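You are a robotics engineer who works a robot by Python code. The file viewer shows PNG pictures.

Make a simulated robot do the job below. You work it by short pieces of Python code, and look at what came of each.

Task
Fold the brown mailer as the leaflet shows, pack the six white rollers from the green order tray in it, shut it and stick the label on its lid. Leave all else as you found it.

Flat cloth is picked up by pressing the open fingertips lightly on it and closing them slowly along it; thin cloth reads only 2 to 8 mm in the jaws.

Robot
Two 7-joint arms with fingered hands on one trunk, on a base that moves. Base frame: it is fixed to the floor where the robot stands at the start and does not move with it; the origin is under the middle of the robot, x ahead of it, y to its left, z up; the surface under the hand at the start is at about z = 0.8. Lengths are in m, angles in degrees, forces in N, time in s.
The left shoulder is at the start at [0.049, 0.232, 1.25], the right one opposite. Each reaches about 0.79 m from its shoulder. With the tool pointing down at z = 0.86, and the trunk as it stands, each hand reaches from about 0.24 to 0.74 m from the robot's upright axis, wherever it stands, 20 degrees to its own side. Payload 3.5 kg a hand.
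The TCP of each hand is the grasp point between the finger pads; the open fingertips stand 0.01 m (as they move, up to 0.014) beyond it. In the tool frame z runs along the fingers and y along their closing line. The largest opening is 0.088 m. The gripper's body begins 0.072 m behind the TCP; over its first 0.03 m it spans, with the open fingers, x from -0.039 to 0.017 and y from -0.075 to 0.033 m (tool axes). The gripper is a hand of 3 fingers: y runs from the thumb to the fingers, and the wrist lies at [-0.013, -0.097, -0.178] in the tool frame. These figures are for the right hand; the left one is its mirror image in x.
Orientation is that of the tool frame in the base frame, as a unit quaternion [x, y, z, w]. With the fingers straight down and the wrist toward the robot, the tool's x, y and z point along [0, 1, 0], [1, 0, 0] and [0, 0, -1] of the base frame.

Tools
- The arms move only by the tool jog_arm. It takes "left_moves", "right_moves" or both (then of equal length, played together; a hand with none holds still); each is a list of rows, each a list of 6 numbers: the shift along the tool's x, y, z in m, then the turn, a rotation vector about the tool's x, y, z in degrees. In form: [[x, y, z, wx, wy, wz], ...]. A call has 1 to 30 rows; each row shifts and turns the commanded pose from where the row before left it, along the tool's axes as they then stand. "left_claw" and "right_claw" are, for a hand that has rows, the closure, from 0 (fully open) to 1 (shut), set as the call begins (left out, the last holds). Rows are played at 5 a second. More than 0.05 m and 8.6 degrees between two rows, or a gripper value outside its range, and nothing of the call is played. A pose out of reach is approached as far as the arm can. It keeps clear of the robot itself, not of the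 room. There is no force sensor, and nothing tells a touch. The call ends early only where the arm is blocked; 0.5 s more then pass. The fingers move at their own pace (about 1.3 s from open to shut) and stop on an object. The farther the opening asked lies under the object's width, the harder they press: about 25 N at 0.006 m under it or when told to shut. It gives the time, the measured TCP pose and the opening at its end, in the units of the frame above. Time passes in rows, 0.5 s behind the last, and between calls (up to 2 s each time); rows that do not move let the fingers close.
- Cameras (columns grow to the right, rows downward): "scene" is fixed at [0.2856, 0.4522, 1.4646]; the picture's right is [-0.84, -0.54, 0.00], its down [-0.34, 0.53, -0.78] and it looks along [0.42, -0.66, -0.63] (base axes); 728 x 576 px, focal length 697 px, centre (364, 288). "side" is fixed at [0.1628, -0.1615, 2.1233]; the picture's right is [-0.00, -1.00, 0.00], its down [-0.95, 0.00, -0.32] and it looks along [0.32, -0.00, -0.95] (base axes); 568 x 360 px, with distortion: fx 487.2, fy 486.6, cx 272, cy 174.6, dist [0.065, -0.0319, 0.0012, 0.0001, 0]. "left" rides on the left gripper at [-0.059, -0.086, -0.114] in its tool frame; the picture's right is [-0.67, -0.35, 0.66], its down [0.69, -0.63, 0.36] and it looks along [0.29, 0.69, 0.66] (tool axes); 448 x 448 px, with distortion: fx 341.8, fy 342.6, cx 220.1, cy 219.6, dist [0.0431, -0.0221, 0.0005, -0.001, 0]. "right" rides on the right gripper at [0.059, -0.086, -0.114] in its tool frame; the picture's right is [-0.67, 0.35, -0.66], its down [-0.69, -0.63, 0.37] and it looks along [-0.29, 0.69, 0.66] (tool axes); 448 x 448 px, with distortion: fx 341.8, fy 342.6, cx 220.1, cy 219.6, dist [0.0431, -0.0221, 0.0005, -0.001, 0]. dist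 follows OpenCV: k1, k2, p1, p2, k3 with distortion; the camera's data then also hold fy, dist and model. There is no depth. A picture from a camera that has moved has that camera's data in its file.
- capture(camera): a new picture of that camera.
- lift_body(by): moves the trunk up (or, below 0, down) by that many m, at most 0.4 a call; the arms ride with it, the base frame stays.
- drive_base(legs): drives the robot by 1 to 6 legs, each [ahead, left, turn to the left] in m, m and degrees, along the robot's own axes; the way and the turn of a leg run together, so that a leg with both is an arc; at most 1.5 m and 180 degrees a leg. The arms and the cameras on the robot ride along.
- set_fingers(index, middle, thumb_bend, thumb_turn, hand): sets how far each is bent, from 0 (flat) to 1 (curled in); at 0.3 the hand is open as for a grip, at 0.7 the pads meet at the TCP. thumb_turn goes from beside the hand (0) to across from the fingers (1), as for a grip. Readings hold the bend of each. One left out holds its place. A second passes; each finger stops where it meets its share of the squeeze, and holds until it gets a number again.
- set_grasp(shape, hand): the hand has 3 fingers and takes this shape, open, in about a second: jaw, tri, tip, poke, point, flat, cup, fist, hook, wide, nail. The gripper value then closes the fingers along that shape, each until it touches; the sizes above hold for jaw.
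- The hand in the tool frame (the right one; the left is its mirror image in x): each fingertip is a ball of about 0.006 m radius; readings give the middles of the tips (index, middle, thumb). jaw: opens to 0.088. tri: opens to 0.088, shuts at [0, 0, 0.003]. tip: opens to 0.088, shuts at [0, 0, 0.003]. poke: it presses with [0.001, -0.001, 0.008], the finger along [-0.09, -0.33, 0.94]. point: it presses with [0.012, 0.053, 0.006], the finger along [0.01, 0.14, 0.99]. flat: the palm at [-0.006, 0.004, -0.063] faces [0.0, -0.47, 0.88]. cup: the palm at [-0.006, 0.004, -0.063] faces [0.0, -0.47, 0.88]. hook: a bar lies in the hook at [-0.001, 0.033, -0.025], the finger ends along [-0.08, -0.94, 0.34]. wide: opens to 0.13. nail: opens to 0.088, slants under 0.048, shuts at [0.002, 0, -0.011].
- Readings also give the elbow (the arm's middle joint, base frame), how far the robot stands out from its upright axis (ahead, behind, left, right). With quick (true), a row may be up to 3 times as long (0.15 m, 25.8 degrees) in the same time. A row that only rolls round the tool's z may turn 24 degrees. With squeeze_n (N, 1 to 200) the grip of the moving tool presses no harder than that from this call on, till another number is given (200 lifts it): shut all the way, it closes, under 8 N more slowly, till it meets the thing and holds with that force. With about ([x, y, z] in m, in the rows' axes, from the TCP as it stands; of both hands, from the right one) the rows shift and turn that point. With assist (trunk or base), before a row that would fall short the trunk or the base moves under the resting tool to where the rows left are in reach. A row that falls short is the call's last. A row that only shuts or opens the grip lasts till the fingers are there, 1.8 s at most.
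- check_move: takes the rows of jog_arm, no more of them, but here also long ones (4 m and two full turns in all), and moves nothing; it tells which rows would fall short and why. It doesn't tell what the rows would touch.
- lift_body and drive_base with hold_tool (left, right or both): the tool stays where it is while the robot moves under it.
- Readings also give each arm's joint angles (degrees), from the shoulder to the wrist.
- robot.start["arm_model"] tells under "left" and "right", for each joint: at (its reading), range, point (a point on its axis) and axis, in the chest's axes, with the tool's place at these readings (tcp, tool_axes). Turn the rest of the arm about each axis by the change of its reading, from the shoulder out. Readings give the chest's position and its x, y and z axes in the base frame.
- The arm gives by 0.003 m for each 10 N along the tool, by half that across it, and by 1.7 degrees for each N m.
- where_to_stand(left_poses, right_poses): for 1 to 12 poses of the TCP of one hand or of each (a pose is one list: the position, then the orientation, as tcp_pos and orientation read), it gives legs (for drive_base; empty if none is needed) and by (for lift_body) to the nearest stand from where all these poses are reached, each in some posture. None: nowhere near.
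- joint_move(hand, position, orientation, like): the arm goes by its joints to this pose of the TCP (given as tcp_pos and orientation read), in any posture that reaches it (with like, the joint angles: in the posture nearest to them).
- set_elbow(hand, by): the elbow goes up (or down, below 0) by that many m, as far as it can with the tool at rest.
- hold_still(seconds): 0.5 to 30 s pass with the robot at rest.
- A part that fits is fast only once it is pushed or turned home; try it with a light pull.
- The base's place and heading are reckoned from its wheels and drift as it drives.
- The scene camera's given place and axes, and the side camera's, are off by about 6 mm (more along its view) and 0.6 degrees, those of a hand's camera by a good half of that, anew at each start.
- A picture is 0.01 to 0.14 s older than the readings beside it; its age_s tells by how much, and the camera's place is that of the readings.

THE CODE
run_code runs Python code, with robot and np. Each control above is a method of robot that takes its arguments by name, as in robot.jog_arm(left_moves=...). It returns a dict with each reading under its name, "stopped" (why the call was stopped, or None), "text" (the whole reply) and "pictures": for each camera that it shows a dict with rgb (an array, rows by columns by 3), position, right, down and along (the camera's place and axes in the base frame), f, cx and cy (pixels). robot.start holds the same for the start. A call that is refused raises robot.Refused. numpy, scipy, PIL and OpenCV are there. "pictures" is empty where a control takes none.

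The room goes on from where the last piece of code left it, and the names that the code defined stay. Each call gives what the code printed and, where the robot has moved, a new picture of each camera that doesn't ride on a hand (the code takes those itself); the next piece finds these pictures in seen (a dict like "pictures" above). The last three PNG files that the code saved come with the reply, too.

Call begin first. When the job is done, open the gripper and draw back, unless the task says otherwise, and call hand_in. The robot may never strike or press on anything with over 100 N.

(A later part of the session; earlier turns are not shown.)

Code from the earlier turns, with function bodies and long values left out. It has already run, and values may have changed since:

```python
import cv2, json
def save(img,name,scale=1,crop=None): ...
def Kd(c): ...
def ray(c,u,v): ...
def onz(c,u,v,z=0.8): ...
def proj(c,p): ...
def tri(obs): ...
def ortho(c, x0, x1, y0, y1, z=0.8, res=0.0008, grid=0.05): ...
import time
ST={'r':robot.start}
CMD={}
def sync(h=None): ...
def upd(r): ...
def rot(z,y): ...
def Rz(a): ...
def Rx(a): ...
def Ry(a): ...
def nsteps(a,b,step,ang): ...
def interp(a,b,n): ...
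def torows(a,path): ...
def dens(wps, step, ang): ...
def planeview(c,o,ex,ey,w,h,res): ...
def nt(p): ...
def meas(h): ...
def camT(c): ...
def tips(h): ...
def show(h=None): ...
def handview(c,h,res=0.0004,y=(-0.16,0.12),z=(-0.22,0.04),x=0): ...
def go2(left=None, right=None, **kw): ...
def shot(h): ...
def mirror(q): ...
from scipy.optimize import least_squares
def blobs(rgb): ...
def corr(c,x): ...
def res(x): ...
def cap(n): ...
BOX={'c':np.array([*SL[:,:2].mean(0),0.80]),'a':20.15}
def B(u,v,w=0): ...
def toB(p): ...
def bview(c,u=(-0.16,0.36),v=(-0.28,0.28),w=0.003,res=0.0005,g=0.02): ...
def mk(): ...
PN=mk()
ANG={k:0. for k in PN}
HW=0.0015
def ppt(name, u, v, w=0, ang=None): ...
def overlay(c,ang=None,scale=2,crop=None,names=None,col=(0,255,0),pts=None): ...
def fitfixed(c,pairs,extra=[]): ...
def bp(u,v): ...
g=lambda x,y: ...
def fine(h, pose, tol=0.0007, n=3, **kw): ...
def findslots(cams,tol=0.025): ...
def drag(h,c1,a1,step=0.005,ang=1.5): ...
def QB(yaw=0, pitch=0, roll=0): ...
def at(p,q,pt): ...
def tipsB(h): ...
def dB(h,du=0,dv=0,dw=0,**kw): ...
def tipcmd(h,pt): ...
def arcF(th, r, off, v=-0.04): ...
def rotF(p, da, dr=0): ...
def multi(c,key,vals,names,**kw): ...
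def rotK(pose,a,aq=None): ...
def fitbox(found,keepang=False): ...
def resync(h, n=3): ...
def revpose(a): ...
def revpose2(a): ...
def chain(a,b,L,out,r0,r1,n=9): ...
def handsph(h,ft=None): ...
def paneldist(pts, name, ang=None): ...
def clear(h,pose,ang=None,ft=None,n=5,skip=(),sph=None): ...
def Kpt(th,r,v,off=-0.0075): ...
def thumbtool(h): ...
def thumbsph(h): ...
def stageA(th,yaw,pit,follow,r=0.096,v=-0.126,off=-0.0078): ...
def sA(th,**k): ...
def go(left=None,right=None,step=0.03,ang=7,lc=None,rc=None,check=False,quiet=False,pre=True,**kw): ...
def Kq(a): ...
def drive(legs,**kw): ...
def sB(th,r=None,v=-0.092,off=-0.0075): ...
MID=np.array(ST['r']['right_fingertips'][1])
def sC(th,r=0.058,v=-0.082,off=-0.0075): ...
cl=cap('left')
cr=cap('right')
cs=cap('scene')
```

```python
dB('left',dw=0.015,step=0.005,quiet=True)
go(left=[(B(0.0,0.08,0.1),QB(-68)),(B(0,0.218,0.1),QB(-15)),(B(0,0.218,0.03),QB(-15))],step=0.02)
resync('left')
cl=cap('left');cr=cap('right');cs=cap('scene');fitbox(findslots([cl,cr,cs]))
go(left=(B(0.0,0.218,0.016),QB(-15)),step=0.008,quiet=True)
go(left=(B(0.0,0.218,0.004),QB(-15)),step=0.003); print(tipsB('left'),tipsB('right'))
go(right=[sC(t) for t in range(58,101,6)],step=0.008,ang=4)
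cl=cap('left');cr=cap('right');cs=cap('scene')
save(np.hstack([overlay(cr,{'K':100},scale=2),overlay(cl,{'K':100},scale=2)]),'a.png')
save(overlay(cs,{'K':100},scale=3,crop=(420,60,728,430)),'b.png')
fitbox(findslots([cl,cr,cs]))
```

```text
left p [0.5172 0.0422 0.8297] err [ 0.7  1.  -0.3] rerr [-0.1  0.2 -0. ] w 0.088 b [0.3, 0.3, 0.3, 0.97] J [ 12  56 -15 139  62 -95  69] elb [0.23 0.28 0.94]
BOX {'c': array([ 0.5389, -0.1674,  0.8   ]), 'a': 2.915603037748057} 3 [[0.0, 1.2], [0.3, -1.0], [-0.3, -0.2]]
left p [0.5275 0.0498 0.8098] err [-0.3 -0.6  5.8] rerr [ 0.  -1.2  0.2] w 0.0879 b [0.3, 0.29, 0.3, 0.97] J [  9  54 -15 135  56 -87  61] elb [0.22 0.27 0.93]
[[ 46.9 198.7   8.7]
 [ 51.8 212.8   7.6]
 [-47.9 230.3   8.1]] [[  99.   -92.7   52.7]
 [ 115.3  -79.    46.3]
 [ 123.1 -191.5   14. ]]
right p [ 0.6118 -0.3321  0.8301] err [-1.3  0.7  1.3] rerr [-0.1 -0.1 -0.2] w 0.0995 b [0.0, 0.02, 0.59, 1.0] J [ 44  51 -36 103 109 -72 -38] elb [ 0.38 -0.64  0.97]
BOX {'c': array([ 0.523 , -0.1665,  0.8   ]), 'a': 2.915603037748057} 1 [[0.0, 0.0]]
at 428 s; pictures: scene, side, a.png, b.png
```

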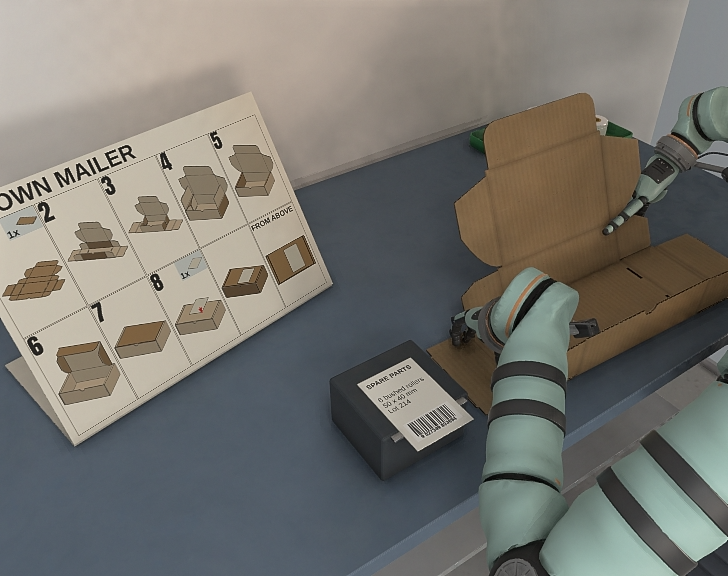

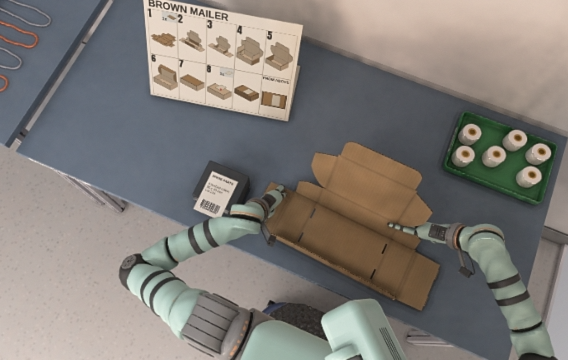

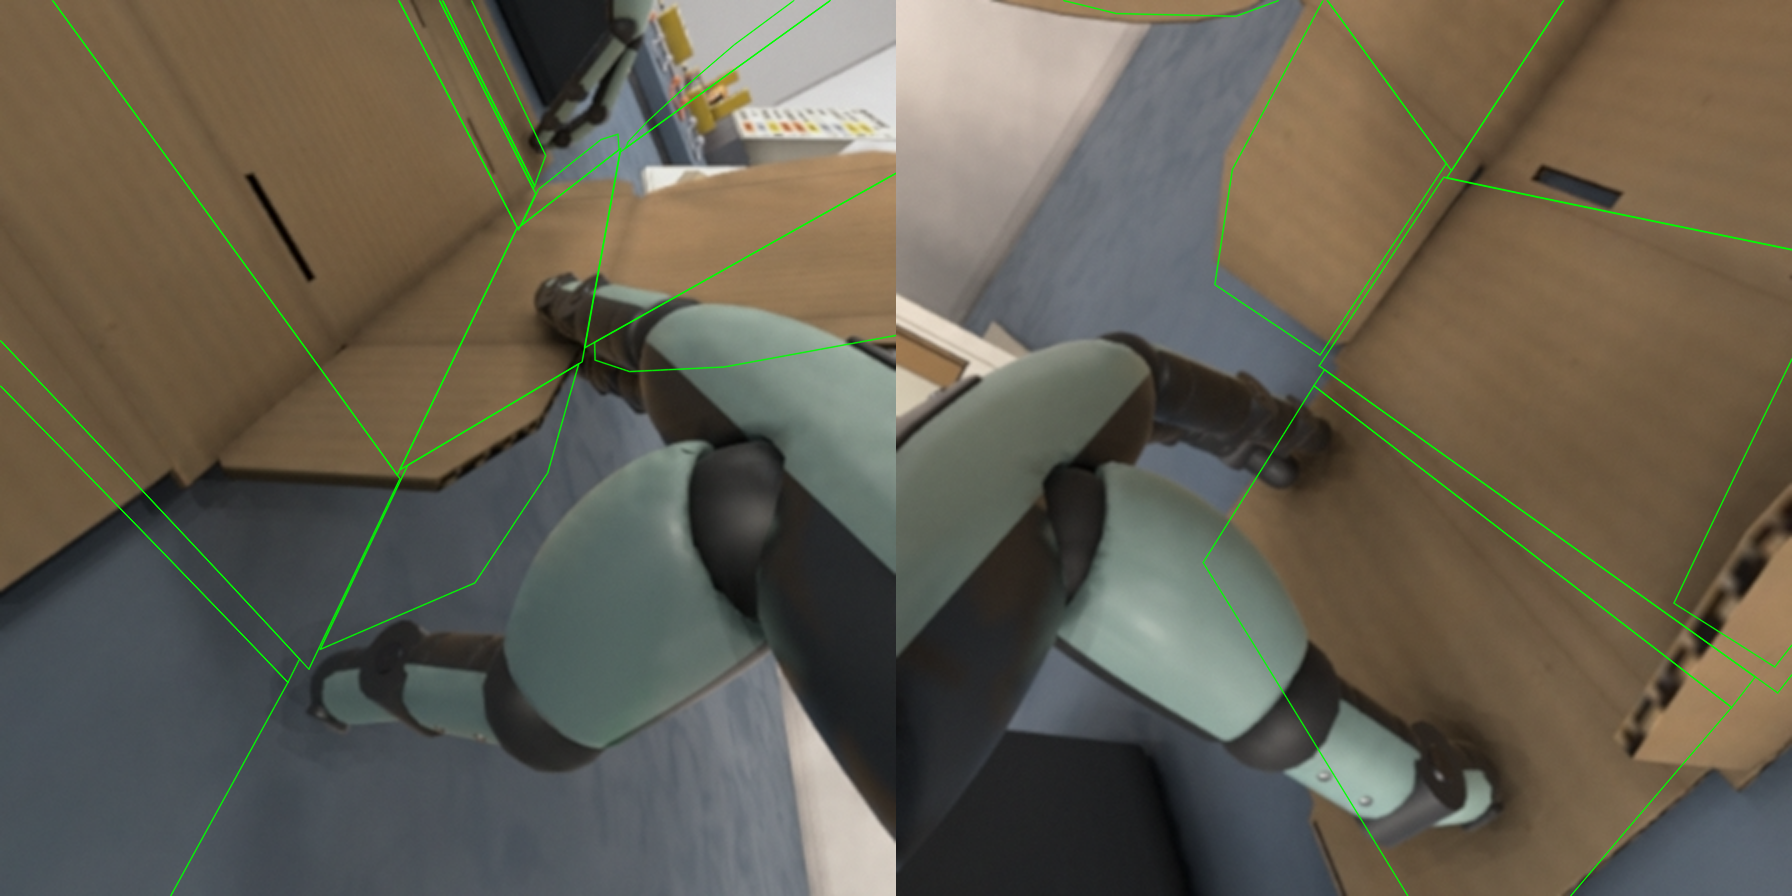

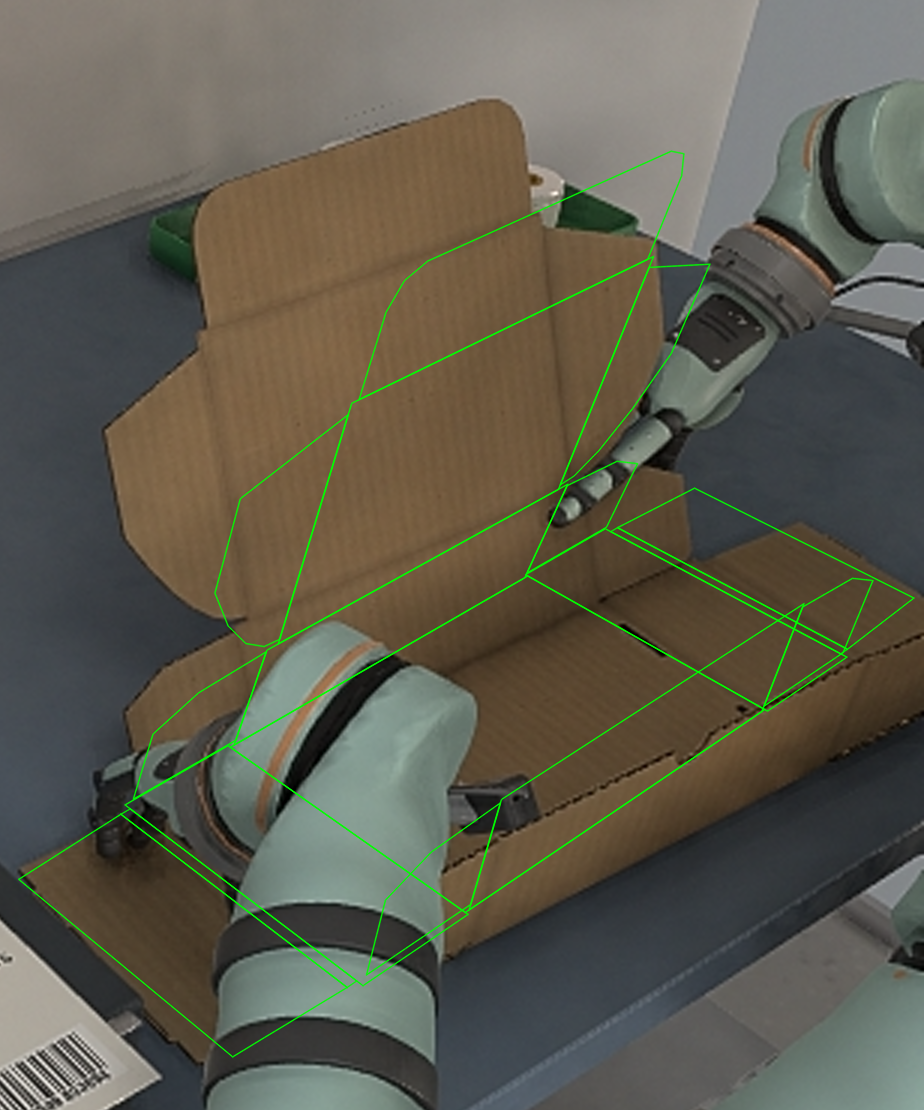

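```python
cd=cap('side')
f=[(np.array(a)*1e-3,onz(cd,*b,0.803)[:2]) for a,b in (((38,106.7),(310,212)),((-38,106.7),(299.5,238)),((38,-106.7),(386,250)),((-38,-106.7),(374,275)))]
fitbox(f)
fitbox(findslots([cl,cr,cs,cd])); print(tipsB('right'))
save(np.hstack([multi(cr,'K',[60,65,70],['K','lid','eKR','dR','oR'],scale=2),overlay(cl,{'K':65},scale=2)]),'a.png')
save(multi(cs,'K',[60,65,70],['K','lid','dL','dR','tuck','iL','iR','F'],scale=3,crop=(420,60,728,430)),'b.png')
save(overlay(cd,{'K':65},scale=4,crop=(200,110,520,330)),'c.png')
```

```text
BOX {'c': array([ 0.5119, -0.1691,  0.8   ]), 'a': -6.0482163791391415} 2 [[-0.2, 0.0], [0.2, -0.0]]
BOX {'c': array([ 0.5116, -0.1664,  0.8   ]), 'a': -3.1199720878819557} 2 [[-0.2, -3.9], [0.2, 3.9]]
[[  82.5  -83.1   63.2]
 [ 101.9  -76.6   55.7]
 [ 113.  -185.8   23.7]]
at 430 s; pictures: a.png, b.png, c.png
```

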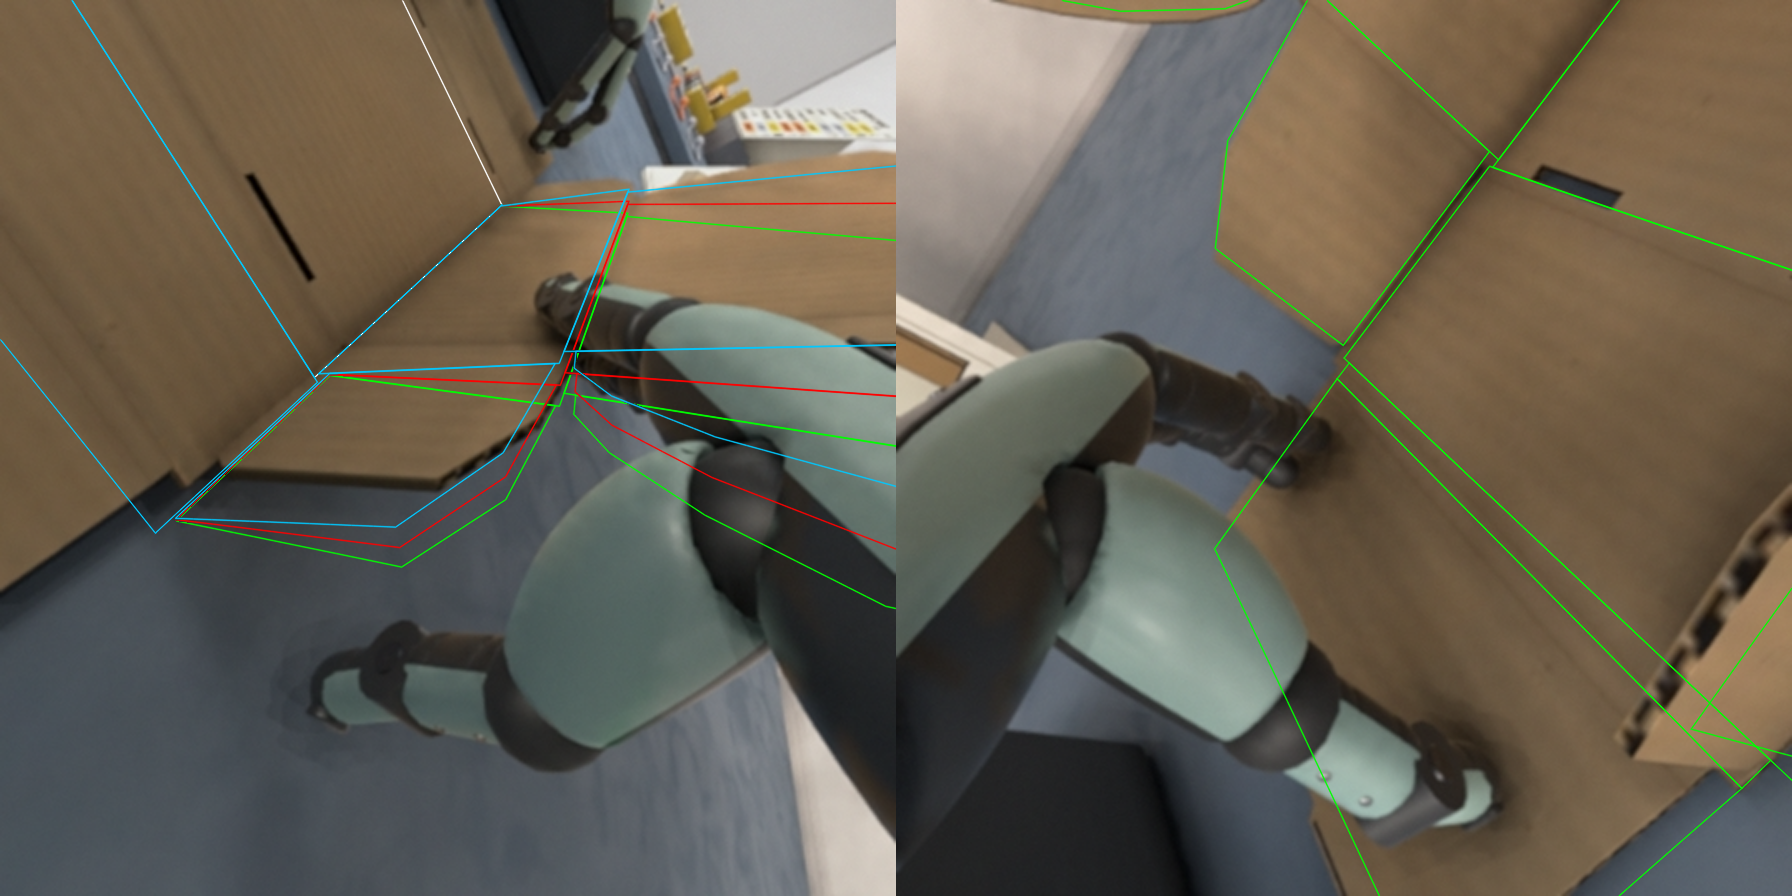

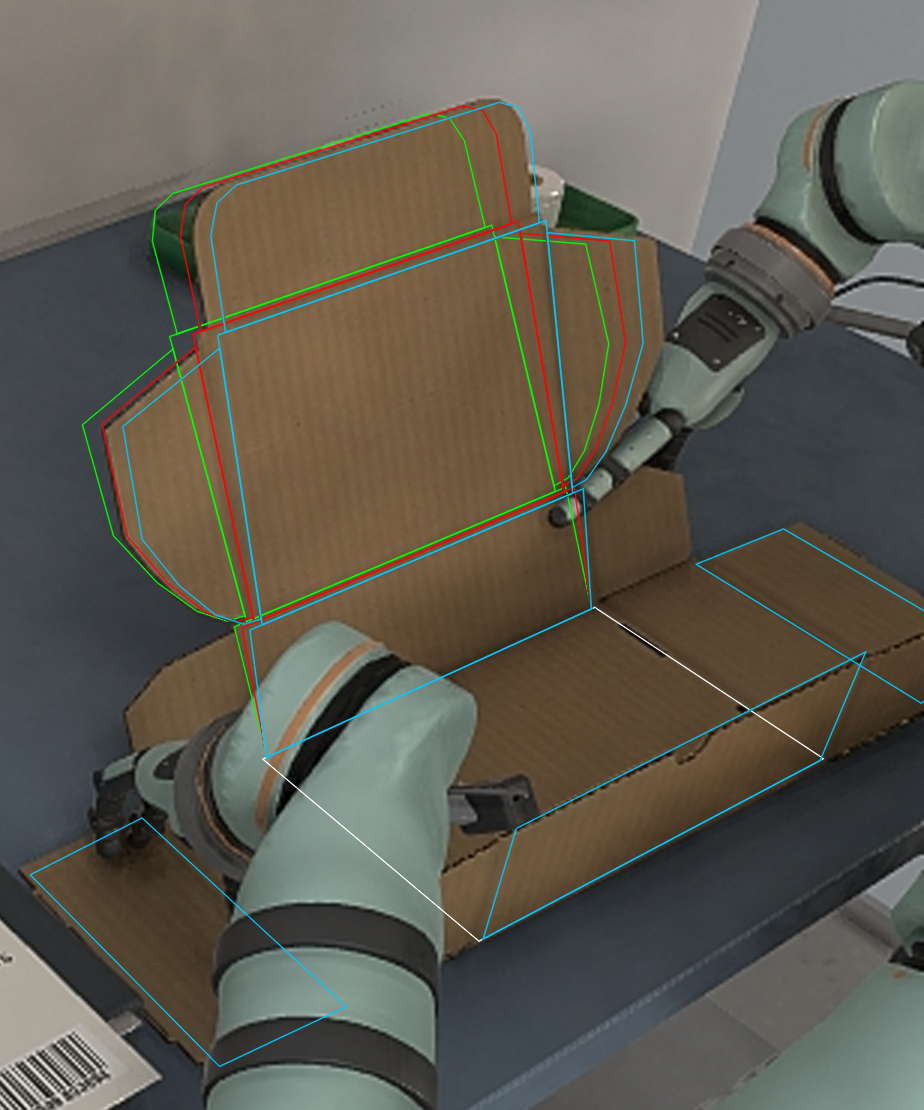

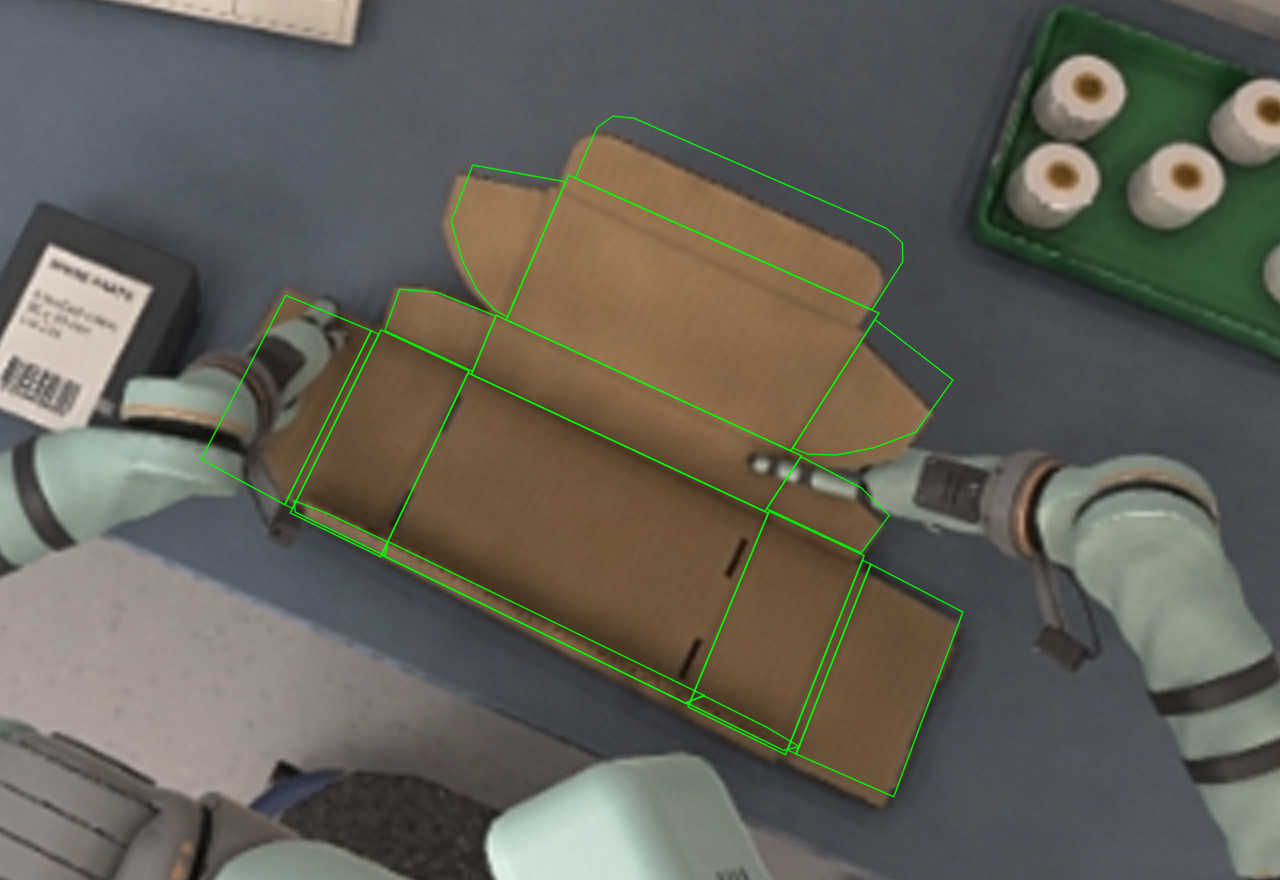

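```python
BOX['a']=-4.3;BOX['c']=np.array([0.510,-0.165,0.8])
go(right=[sC(62,r=0.062),sC(52,r=0.06)],step=0.005,ang=3)
dB('right',dv=-0.04,dw=0.022,du=0.012,step=0.006,quiet=True)
dB('right',dv=-0.06,dw=0.03,step=0.012)
dB('left',dw=0.02,step=0.005,quiet=True)
dB('left',dw=0.09,du=0.02,step=0.02)
cl=cap('left');cr=cap('right');cs=cap('scene');cd=cap('side');fitbox(findslots([cl,cr,cs,cd]))
save(np.hstack([multi(cr,'K',[45,50,55],['K','lid','eKR','dR','oR'],scale=2),overlay(cl,{'K':50},scale=2)]),'a.png')
save(multi(cs,'K',[45,50,55],['K','lid','dL','dR','tuck','iL','iR','F'],scale=3,crop=(420,60,728,430)),'b.png')
```

```text
right p [ 0.6005 -0.342   0.8166] err [-1.6 -0.2  1. ] rerr [ 0.1 -0.1 -0.1] w 0.099 b [0.0, 0.0, 0.59, 1.0] J [ 51  49 -42  88 130 -84 -29] elb [ 0.41 -0.63  0.98]
right p [ 0.6057 -0.4425  0.8668] err [-0.8 -0.1 -0.8] rerr [-0.1 -0.  -0.2] w 0.095 b [0.01, 0.0, 0.59, 1.0] J [ 50  62 -37  86 145 -95 -32] elb [ 0.38 -0.67  1.03]
left p [0.5475 0.049  0.9124] err [-0.3  0.2 -1.6] rerr [ 0.1 -0.1  0.1] w 0.088 b [0.3, 0.3, 0.3, 0.97] J [  25   64  -10  138   82 -102   74] elb [0.28 0.29 1.  ]
BOX {'c': array([ 0.5089, -0.1588,  0.8   ]), 'a': -6.274882842933388} 3 [[-0.6, -1.4], [-0.8, 0.1], [1.4, 1.3]]
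at 443 s; pictures: scene, side, a.png, b.png
```

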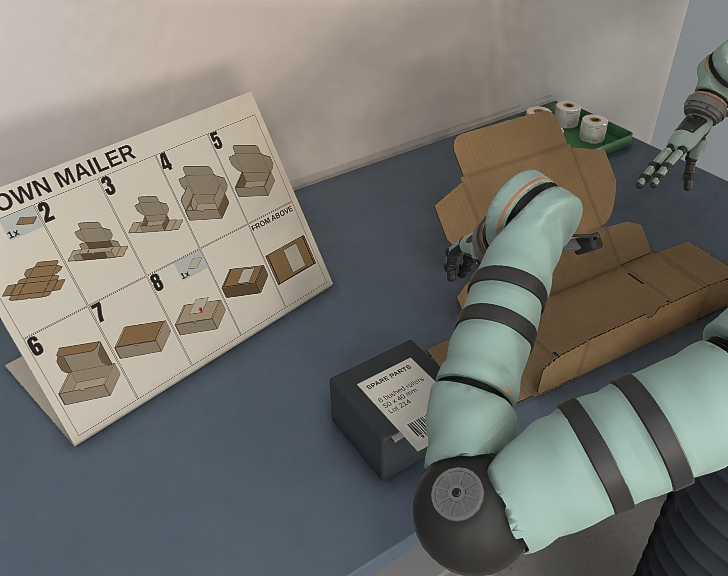

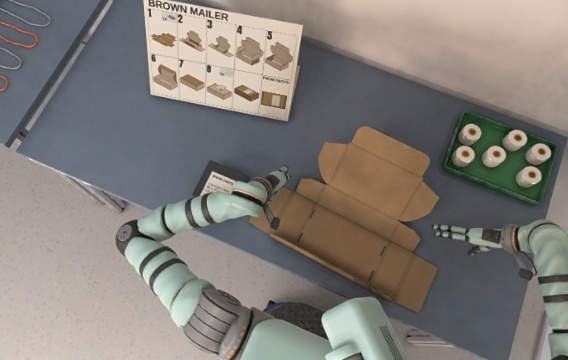

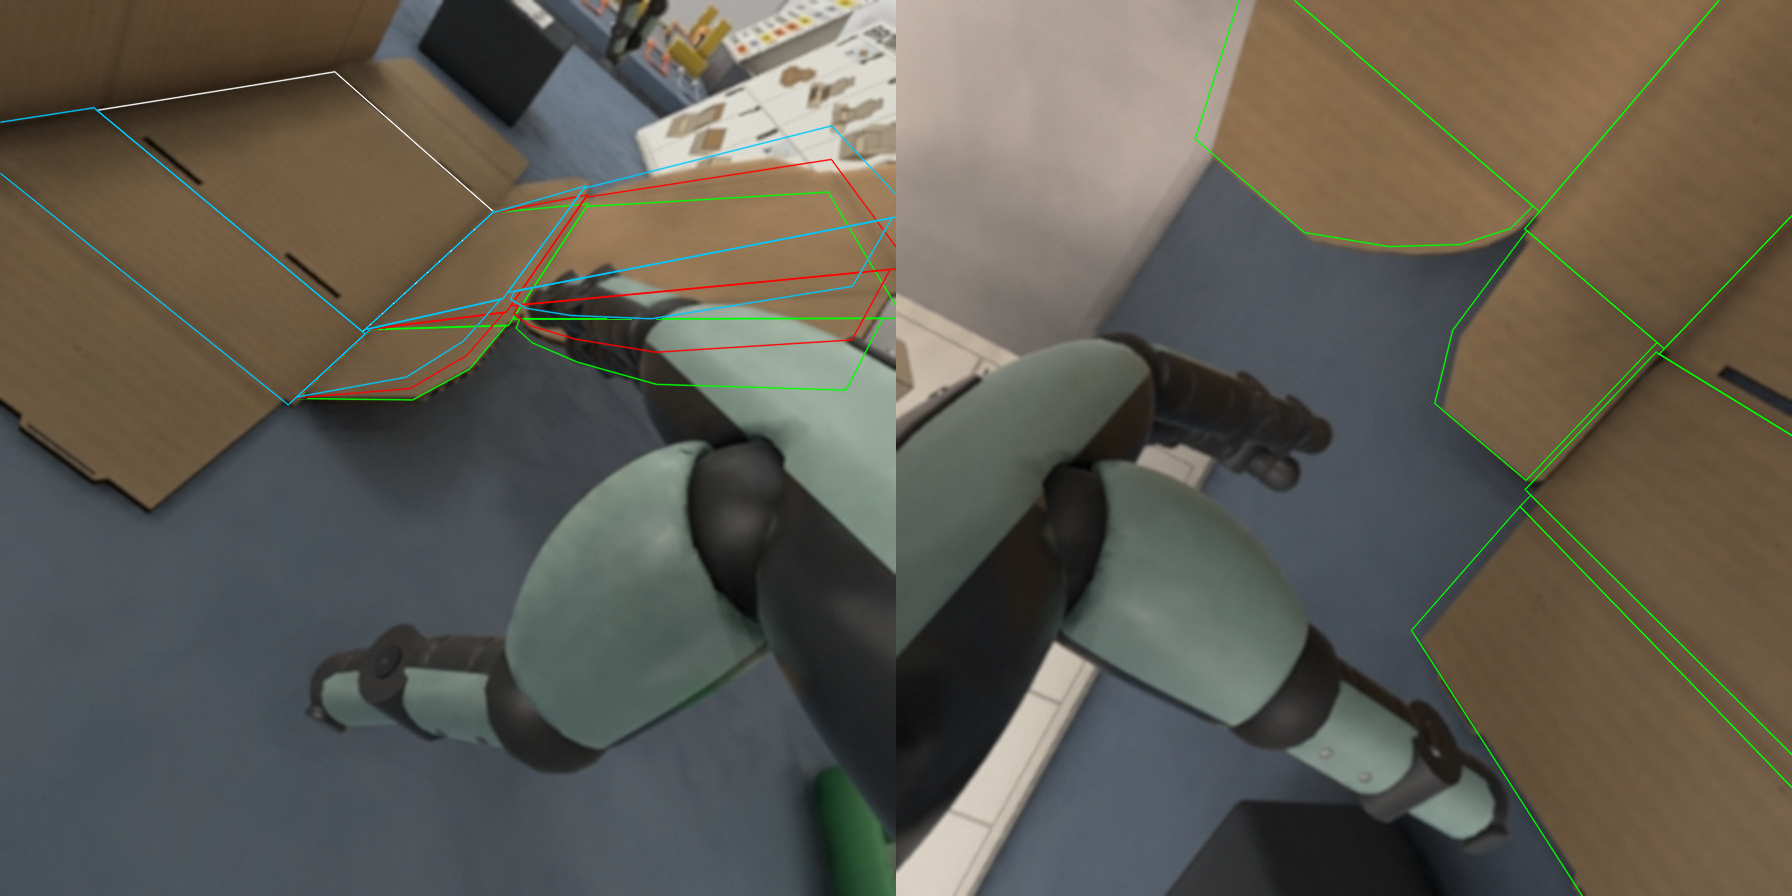

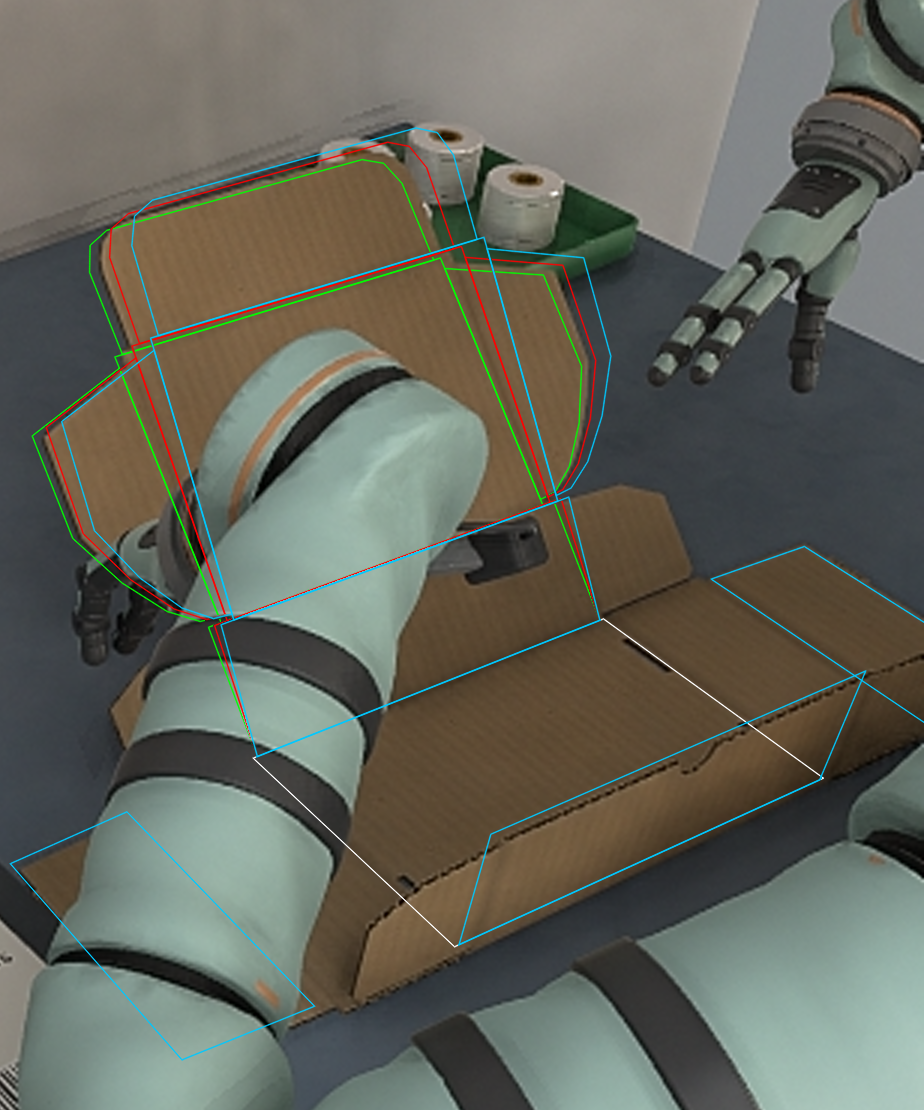

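```python
def ptf(ang):
    T={'floor':(np.eye(3),np.array([0,0,HW]))}
    def get(n):
        if n in T: return T[n]
        Rp,tp=get(PN[n][0]); (o,ax)=PN[n][1]; o=np.array([*o,0])*1e-3
        a=np.radians(ang[n]);k=np.array([*ax,0.]);Kx=np.array([[0,-k[2],k[1]],[k[2],0,-k[0]],[-k[1],k[0],0]])
        Rl=np.eye(3)+np.sin(a)*Kx+(1-np.cos(a))*Kx@Kx
        T[n]=(Rp@Rl,tp+Rp@(o-Rl@o)); return T[n]
    for n in PN: get(n)
    return T
def fproj(c,P3):
    d=P3-c['position'];z=d@c['along'];a=d@c['right']/z;b=d@c['down']/z;r2=a*a+b*b
    K,k=Kd(c);rad=1+k[0]*r2+k[1]*r2*r2
    return np.stack([K[0,0]*(a*rad+2*k[2]*a*b+k[3]*(r2+2*a*a))+K[0,2],K[1,1]*(b*rad+k[2]*(r2+2*b*b)+2*k[3]*a*b)+K[1,2]],1),(z>0.03)&(r2<1.2)
def edgesamples():
    out=[]
    for n in PN:
        poly=np.array(PN[n][2],float)
        for i in range(len(poly)):
            a=poly[i];b=poly[(i+1)%len(poly)];L=np.linalg.norm(b-a)
            if n=='floor' or n[0]=='s': continue
            m=max(1,int(L/5))
            for t in (np.arange(m)+0.5)/m:
                p=a+(b-a)*t
                if n=='F' and abs(p[1])<13 and p[0]<-130: continue
                out.append((n,p*1e-3,(b-a)/L))
    for s in (1,-1):
        for u0 in (-38,38):
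            for du in (-10,-5,0,5,10):
                for dv in (-2,2): out.append(('floor',np.array([u0+du,s*106.7+dv])*1e-3,np.array([1.,0])))
            for du in (-14.8,14.8): out+=[('floor',np.array([u0+du,s*106.7])*1e-3,np.array([0,1.]))]*3
    return out
ES=edgesamples();ESn=np.array([e[0] for e in ES]);ESp=np.array([[*e[1],0] for e in ES]);ESt=np.array([[*e[2],0] for e in ES])
ESp[ESn=='floor',2]=0.001
def worldpts(c3,a,ang):
    T=ptf(ang);Rb=Rz(a).as_matrix();W=np.zeros_like(ESp);D=np.zeros_like(ESp);TW={}
    for n in PN:
        k=ESn==n;Rn=Rb@T[n][0];tn=Rb@T[n][1]+c3;W[k]=ESp[k]@Rn.T+tn;D[k]=ESt[k]@Rn.T;TW[n]=(Rn,tn)
    return W,D,TW
def inpoly(q,poly):
    sg=np.array([(b-a)[0]*(q-a)[:,1]-(b-a)[1]*(q-a)[:,0] for a,b in zip(poly,np.roll(poly,-1,0))])
    return (sg>=0).all(0)|(sg<=0).all(0)
def visible(c,W,TW):
    vis=np.ones(len(W),bool);o=c['position']
    for n,(Rn,tn) in TW.items():
        ol=Rn.T@(o-tn);Wl=(W-tn)@Rn;den=ol[2]-Wl[:,2];den[np.abs(den)<1e-9]=1e-9;t=ol[2]/den
        q=ol[:2]+t[:,None]*(Wl[:,:2]-ol[:2]);dist=np.linalg.norm(W-o,axis=1)
        vis&=~((t>0)&((1-t)*dist>0.005)&inpoly(q,np.array(PN[n][2])*1e-3)&(ESn!=n))
    return vis
def brown(rgb):
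    f=rgb.astype(float)+1; return (f[...,0]>1.3*f[...,2])&(f[...,0]>1.08*f[...,1])&(f[...,0]>35)
def fitall(cams,free=(),pose=True,rng=(8,5,3,2.5),apply=True,use=None):
    names=list(free);x=np.r_[BOX['c'][:2]*1000,BOX['a'],[ANG[n] for n in names]].astype(float);x0=x.copy()
    un=lambda x:(np.array([x[0]/1000,x[1]/1000,0.8]),x[2],{**ANG,**dict(zip(names,x[3:]))})
    for rg in rng:
        W,D,TW=worldpts(*un(x));obs=[]
        for c in cams:
            uv,ok=fproj(c,W);uv2,_=fproj(c,W+D*0.001);tv=uv2-uv;ln=np.linalg.norm(tv,axis=1);nv=np.stack([-tv[:,1],tv[:,0]],1)/ln[:,None]
            H,Wd=c['rgb'].shape[:2];sc=c['f']/np.maximum((W-c['position'])@c['along'],0.03)/1000
            ok&=(uv[:,0]>4)&(uv[:,1]>4)&(uv[:,0]<Wd-5)&(uv[:,1]<H-5)&visible(c,W,TW)&(ln>0.25*sc)
            if use is not None: ok&=np.isin(ESn,use)
            idx=np.nonzero(ok)[0]
            if len(idx)==0: continue
            im=cv2.GaussianBlur(np.log(c['rgb'].astype('f4')+15),(0,0),0.8);bm=brown(c['rgb']).astype('f4')
            s=np.linspace(-1,1,33);off=s[None,:]*np.maximum(rg*sc[idx],1.5)[:,None]
            def samp(I,o): return cv2.remap(I,(uv[idx,0,None]+nv[idx,0,None]*o).astype('f4'),(uv[idx,1,None]+nv[idx,1,None]*o).astype('f4'),cv2.INTER_LINEAR,borderMode=cv2.BORDER_REPLICATE)
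            g=np.linalg.norm(samp(im,off+1)-samp(im,off-1),axis=2)
            nb=np.maximum(samp(bm,off+3),samp(bm,off-3));g=g*nb*np.exp(-0.5*s[None,:]**2)
            j=g.argmax(1);gm=g.max(1);good=(gm>0.10)&(j>0)&(j<32)
            idx2=idx[good];tg=uv[idx2]+nv[idx2]*off[good,j[good]][:,None]
            obs.append((c,idx2,tg,nv[idx2],1/np.hypot(1.2*sc[idx2],0.6)))
        def f(y):
            if not pose: y=np.r_[x0[:3],y[3:]]
            W,_,_=worldpts(*un(y));o=[((fproj(c,W[i])[0]-tg)*nv).sum(1)*w for c,i,tg,nv,w in obs]
            return np.r_[np.concatenate(o),(y-x0)/np.r_[10,10,5,np.full(len(names),8.)]]
        s_=least_squares(f,x,loss='cauchy',f_scale=1.0+rg/6,max_nfev=12);x=s_.x
        if not pose: x[:3]=x0[:3]
    sd=np.sqrt(np.diag(np.linalg.pinv(s_.jac.T@s_.jac)))
    print('fit',np.round(x[:3],1),{n:(round(float(v),1),round(float(e),1)) for n,v,e in zip(names,x[3:],sd[3:])},'n',[len(o[1]) for o in obs],'med',round(float(np.median(np.abs(s_.fun))),2))
    if apply:
        c3,a,ang=un(x);BOX['c']=c3;BOX['a']=float(a);ANG.update({k:float(v) for k,v in ang.items()})
def allcams(): return [cap(n) for n in ('left','right','scene','side')]
def view(cams,name='a.png',ang=None,crop=(400,60,728,430),pts=None):
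    a=np.hstack([overlay(cams[0],ang,scale=1.8,pts=pts),overlay(cams[1],ang,scale=1.8,pts=pts)])
    s=overlay(cams[2],ang,scale=2.2,crop=crop);d=overlay(cams[3],ang,scale=3.2,crop=(215,90,490,345))
    hh=max(s.shape[0],d.shape[0]);pad=lambda I,h,w:np.pad(I,((0,h-I.shape[0]),(0,w-I.shape[1]),(0,0)))
    b=np.hstack([pad(s,hh,s.shape[1]),pad(d,hh,d.shape[1])]);w=max(a.shape[1],b.shape[1])
    save(np.vstack([pad(a,a.shape[0],w),pad(b,hh,w)]),name)
ANG.update(K=46,dR=7,F=84);BOX['a']=-5.7
cams=[cl,cr,cs,cd];t0=time.time()
fitall(cams,['F','K','lid','dR','dL','eKR','tuck']);print(time.time()-t0)
view(cams)
```

```text
fit [ 507.4 -159.9   -5.4] {'F': (85.3, 0.2), 'K': (44.9, 0.2), 'lid': (1.5, 0.4), 'dR': (6.4, 0.6), 'dL': (2.2, 0.4), 'eKR': (1.5, 0.3), 'tuck': (1.9, 0.8)} n [128, 468, 620, 748] med 0.48
0.5414764881134033
at 443 s; pictures: a.png
```

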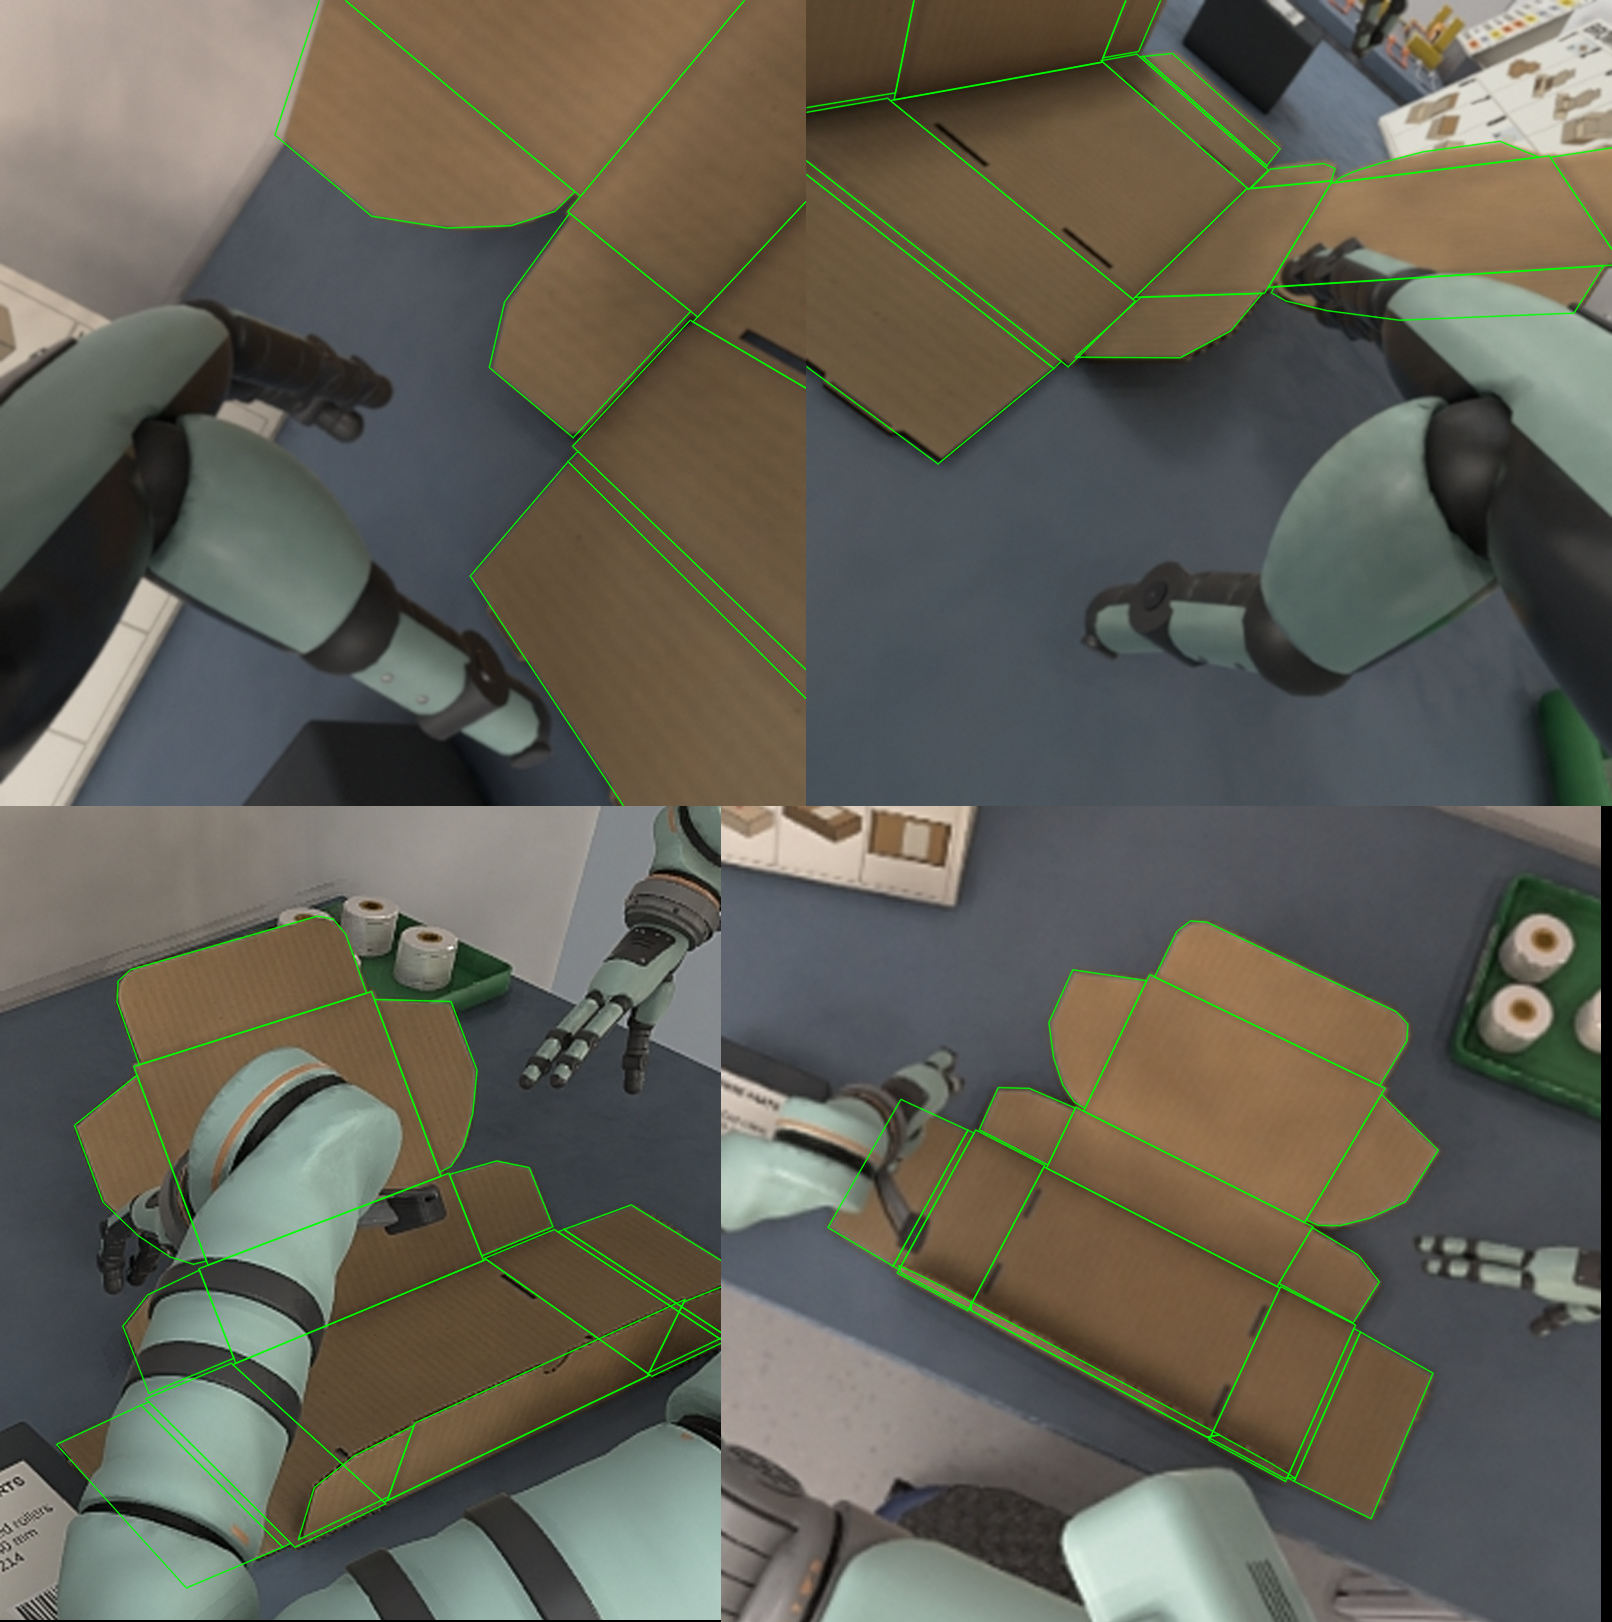

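```python
go(right=(CMD['right'][0]+[0,-0.02,0.04],None),quiet=True)
r=upd(robot.set_grasp(shape='point',hand='right')); r=upd(robot.hold_still(seconds=1))
r=upd(robot.set_fingers(index=0.0,hand='right')); r=upd(robot.hold_still(seconds=1.5)); print(r['right_fingertips'],r['right_bend'])
LONG=np.array(r['right_fingertips'])
go(left=(CMD['left'][0]+[0,0,0.05],None),quiet=True)
r=upd(robot.set_grasp(shape='flat',hand='left')); r=upd(robot.hold_still(seconds=1.5)); print(r['left_fingertips'],r['left_bend'])
LF=np.array(r['left_fingertips'])
sp=handsph('right',LONG); k=np.ones(len(sp[1]),bool);k[8]=False; sp=(sp[0][k],sp[1][k])
def Kq(a): return Rz(BOX['a'])*Ry(-a)*Rz(-BOX['a'])
for th,rr in ((46,0.056),):
    best=[]
    for yaw in (100,110,120):
        for pit in (0,10,20,27):
            for fo in (-40,-30,-20,-10,0):
                ps=at(Kpt(th,rr,-0.088),Kq(fo)*QB(yaw,pit),LONG[0]); c=clear('right',ps,{'K':th},sph=sp,n=4)
                wr=ps[0]+ps[1].apply([-0.013,-0.097,-0.178])
                best.append((c[0][0],yaw,pit,fo,np.round(wr,2),c))
    best.sort(key=lambda b:-b[0]); print(th); [print('  ',b) for b in best[:16]]
for yaw,pit in ((-80,10),(-75,5),(-70,0)):
    ps=at(B(-0.0795,-0.055,0.012),QB(yaw,pit),LF[1]); print(yaw,pit,[clear('left',ps,{'K':k,'lid':5},n=4) for k in (135,)],ps[0]+ps[1].apply([0.013,-0.097,-0.178]))
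    go(left=[(B(-0.1,0.1,0.15),QB(-50)),ps],check=True)
```

```text
[[0.0082, 0.0806, -0.0206], [-0.0079, -0.0061, -0.0486], [0.015, 0.0254, -0.0233]] [0.0, 1.0, 0.98, 0.87]
[[-0.0103, 0.081, -0.0215], [0.0096, 0.089, -0.0164], [-0.0354, 0.0473, -0.0397]] [0.0, 0.0, 0.32, 0.0]
46
   (1.0, 110, 10, -40, array([ 0.74, -0.45,  0.87]), [(1.0, 'K', 'index'), (1.5, 'lid', 'index'), (2.4, 'table', 'middle'), (2.6, 'dR', 'index')])
   (0.6, 120, 10, -30, array([ 0.76, -0.44,  0.88]), [(0.6, 'K', 'index'), (1.0, 'lid', 'index'), (2.3, 'dR', 'index'), (2.6, 'table', 'middle')])
   (0.4, 110, 0, -40, array([ 0.76, -0.43,  0.91]), [(0.4, 'K', 'index'), (0.7, 'lid', 'index'), (2.5, 'dR', 'index'), (8.8, 'eKR', 'index')])
   (0.2, 100, 20, -40, array([ 0.7 , -0.48,  0.87]), [(0.2, 'K', 'index'), (0.2, 'table', 'middle'), (0.7, 'lid', 'index'), (0.9, 'dR', 'index')])
   (-0.0, 100, 10, -40, array([ 0.72, -0.46,  0.9 ]), [(-0.0, 'K', 'index'), (0.2, 'lid', 'index'), (0.4, 'dR', 'index'), (2.4, 'eKR', 'thumb')])
   (-0.3, 120, 0, -30, array([ 0.77, -0.42,  0.92]), [(-0.3, 'K', 'index'), (-0.1, 'lid', 'index'), (1.3, 'dR', 'index'), (8.8, 'eKR', 'index')])
   (-0.4, 100, 0, -40, array([ 0.74, -0.44,  0.92]), [(-0.4, 'K', 'index'), (-0.4, 'lid', 'index'), (0.0, 'dR', 'index'), (2.0, 'eKR', 'thumb')])
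   (-0.4, 110, 10, -30, array([ 0.74, -0.45,  0.9 ]), [(-0.4, 'K', 'index'), (-0.1, 'lid', 'index'), (0.1, 'dR', 'index'), (5.5, 'eKR', 'index')])
   (-0.8, 120, 10, -20, array([ 0.75, -0.44,  0.91]), [(-0.8, 'K', 'index'), (-0.8, 'lid', 'index'), (-0.2, 'dR', 'index'), (6.0, 'eKR', 'index')])
   (-1.0, 110, 20, -20, array([ 0.71, -0.47,  0.89]), [(-1.0, 'lid', 'index'), (-0.9, 'dR', 'index'), (-0.8, 'K', 'index'), (2.1, 'table', 'middle')])
   (-1.1, 120, 20, -10, array([ 0.74, -0.45,  0.9 ]), [(-1.1, 'dR', 'index'), (-1.1, 'lid', 'index'), (-1.0, 'K', 'index'), (3.7, 'eKR', 'index')])
   (-1.4, 100, 20, -30, array([ 0.69, -0.48,  0.88]), [(-1.4, 'lid', 'index'), (-1.3, 'K', 'index'), (-1.1, 'dR', 'index'), (1.5, 'eKR', 'index')])
   (-1.5, 110, 0, -30, array([ 0.75, -0.43,  0.93]), [(-1.5, 'lid', 'index'), (-1.3, 'dR', 'index'), (-1.0, 'K', 'index'), (7.5, 'eKR', 'index')])
   (-1.6, 120, 20, -20, array([ 0.75, -0.45,  0.87]), [(-1.6, 'table', 'middle'), (0.2, 'K', 'index'), (1.0, 'lid', 'index'), (1.3, 'dR', 'index')])
   (-1.7, 120, 27, 0, array([ 0.73, -0.46,  0.9 ]), [(-1.7, 'lid', 'index'), (-1.5, 'K', 'index'), (-1.5, 'dR', 'index'), (0.7, 'table', 'thumb')])
   (-1.8, 110, 27, -10, array([ 0.7 , -0.48,  0.88]), [(-1.8, 'K', 'index'), (-1.6, 'lid', 'index'), (-1.4, 'table', 'thumb'), (-1.0, 'dR', 'index')])
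-80 10 [[(-4.3, 'dL', 'wrist'), (-0.4, 'F', 'middle'), (3.0, 'eFL', 'flange'), (3.6, 'lid', 'wrist')]] [0.4095 0.0036 0.9388]
14 rows: left hand would fall short: row 2, 3, 4, 5, 6, 7 (row 2: joint 4 at its end (1 is at the shoulder); short by 0.006 m and 2.0 degrees; another posture of the arm reaches the last pose; with assist the robot looks for a place from which the rows are in reach)
-75 5 [[(-8.6, 'tuck', 'wrist'), (-0.4, 'F', 'middle'), (2.7, 'lid', 'wrist'), (5.7, 'floor', 'middle')]] [ 0.3932 -0.0101  0.9568]
13 rows: left hand would fall short: row 2, 3, 4, 5, 6, 7 (row 2: joint 4 at its end (1 is at the shoulder); short by 0.006 m and 2.0 degrees; another posture of the arm reaches the last pose; with assist the robot looks for a place from which the rows are in reach)
-70 0 [[(-20.0, 'tuck', 'wrist'), (-0.4, 'F', 'middle'), (5.7, 'floor', 'middle'), (5.8, 'table', 'middle')]] [ 0.3795 -0.0264  0.9736]
13 rows: left hand would fall short: row 2, 3, 4, 5, 6, 7 (row 2: joint 4 at its end (1 is at the shoulder); short by 0.006 m and 2.0 degrees; another posture of the arm reaches the last pose; with assist the robot looks for a place from which the rows are in reach)
at 453 s; pictures: scene, side
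```

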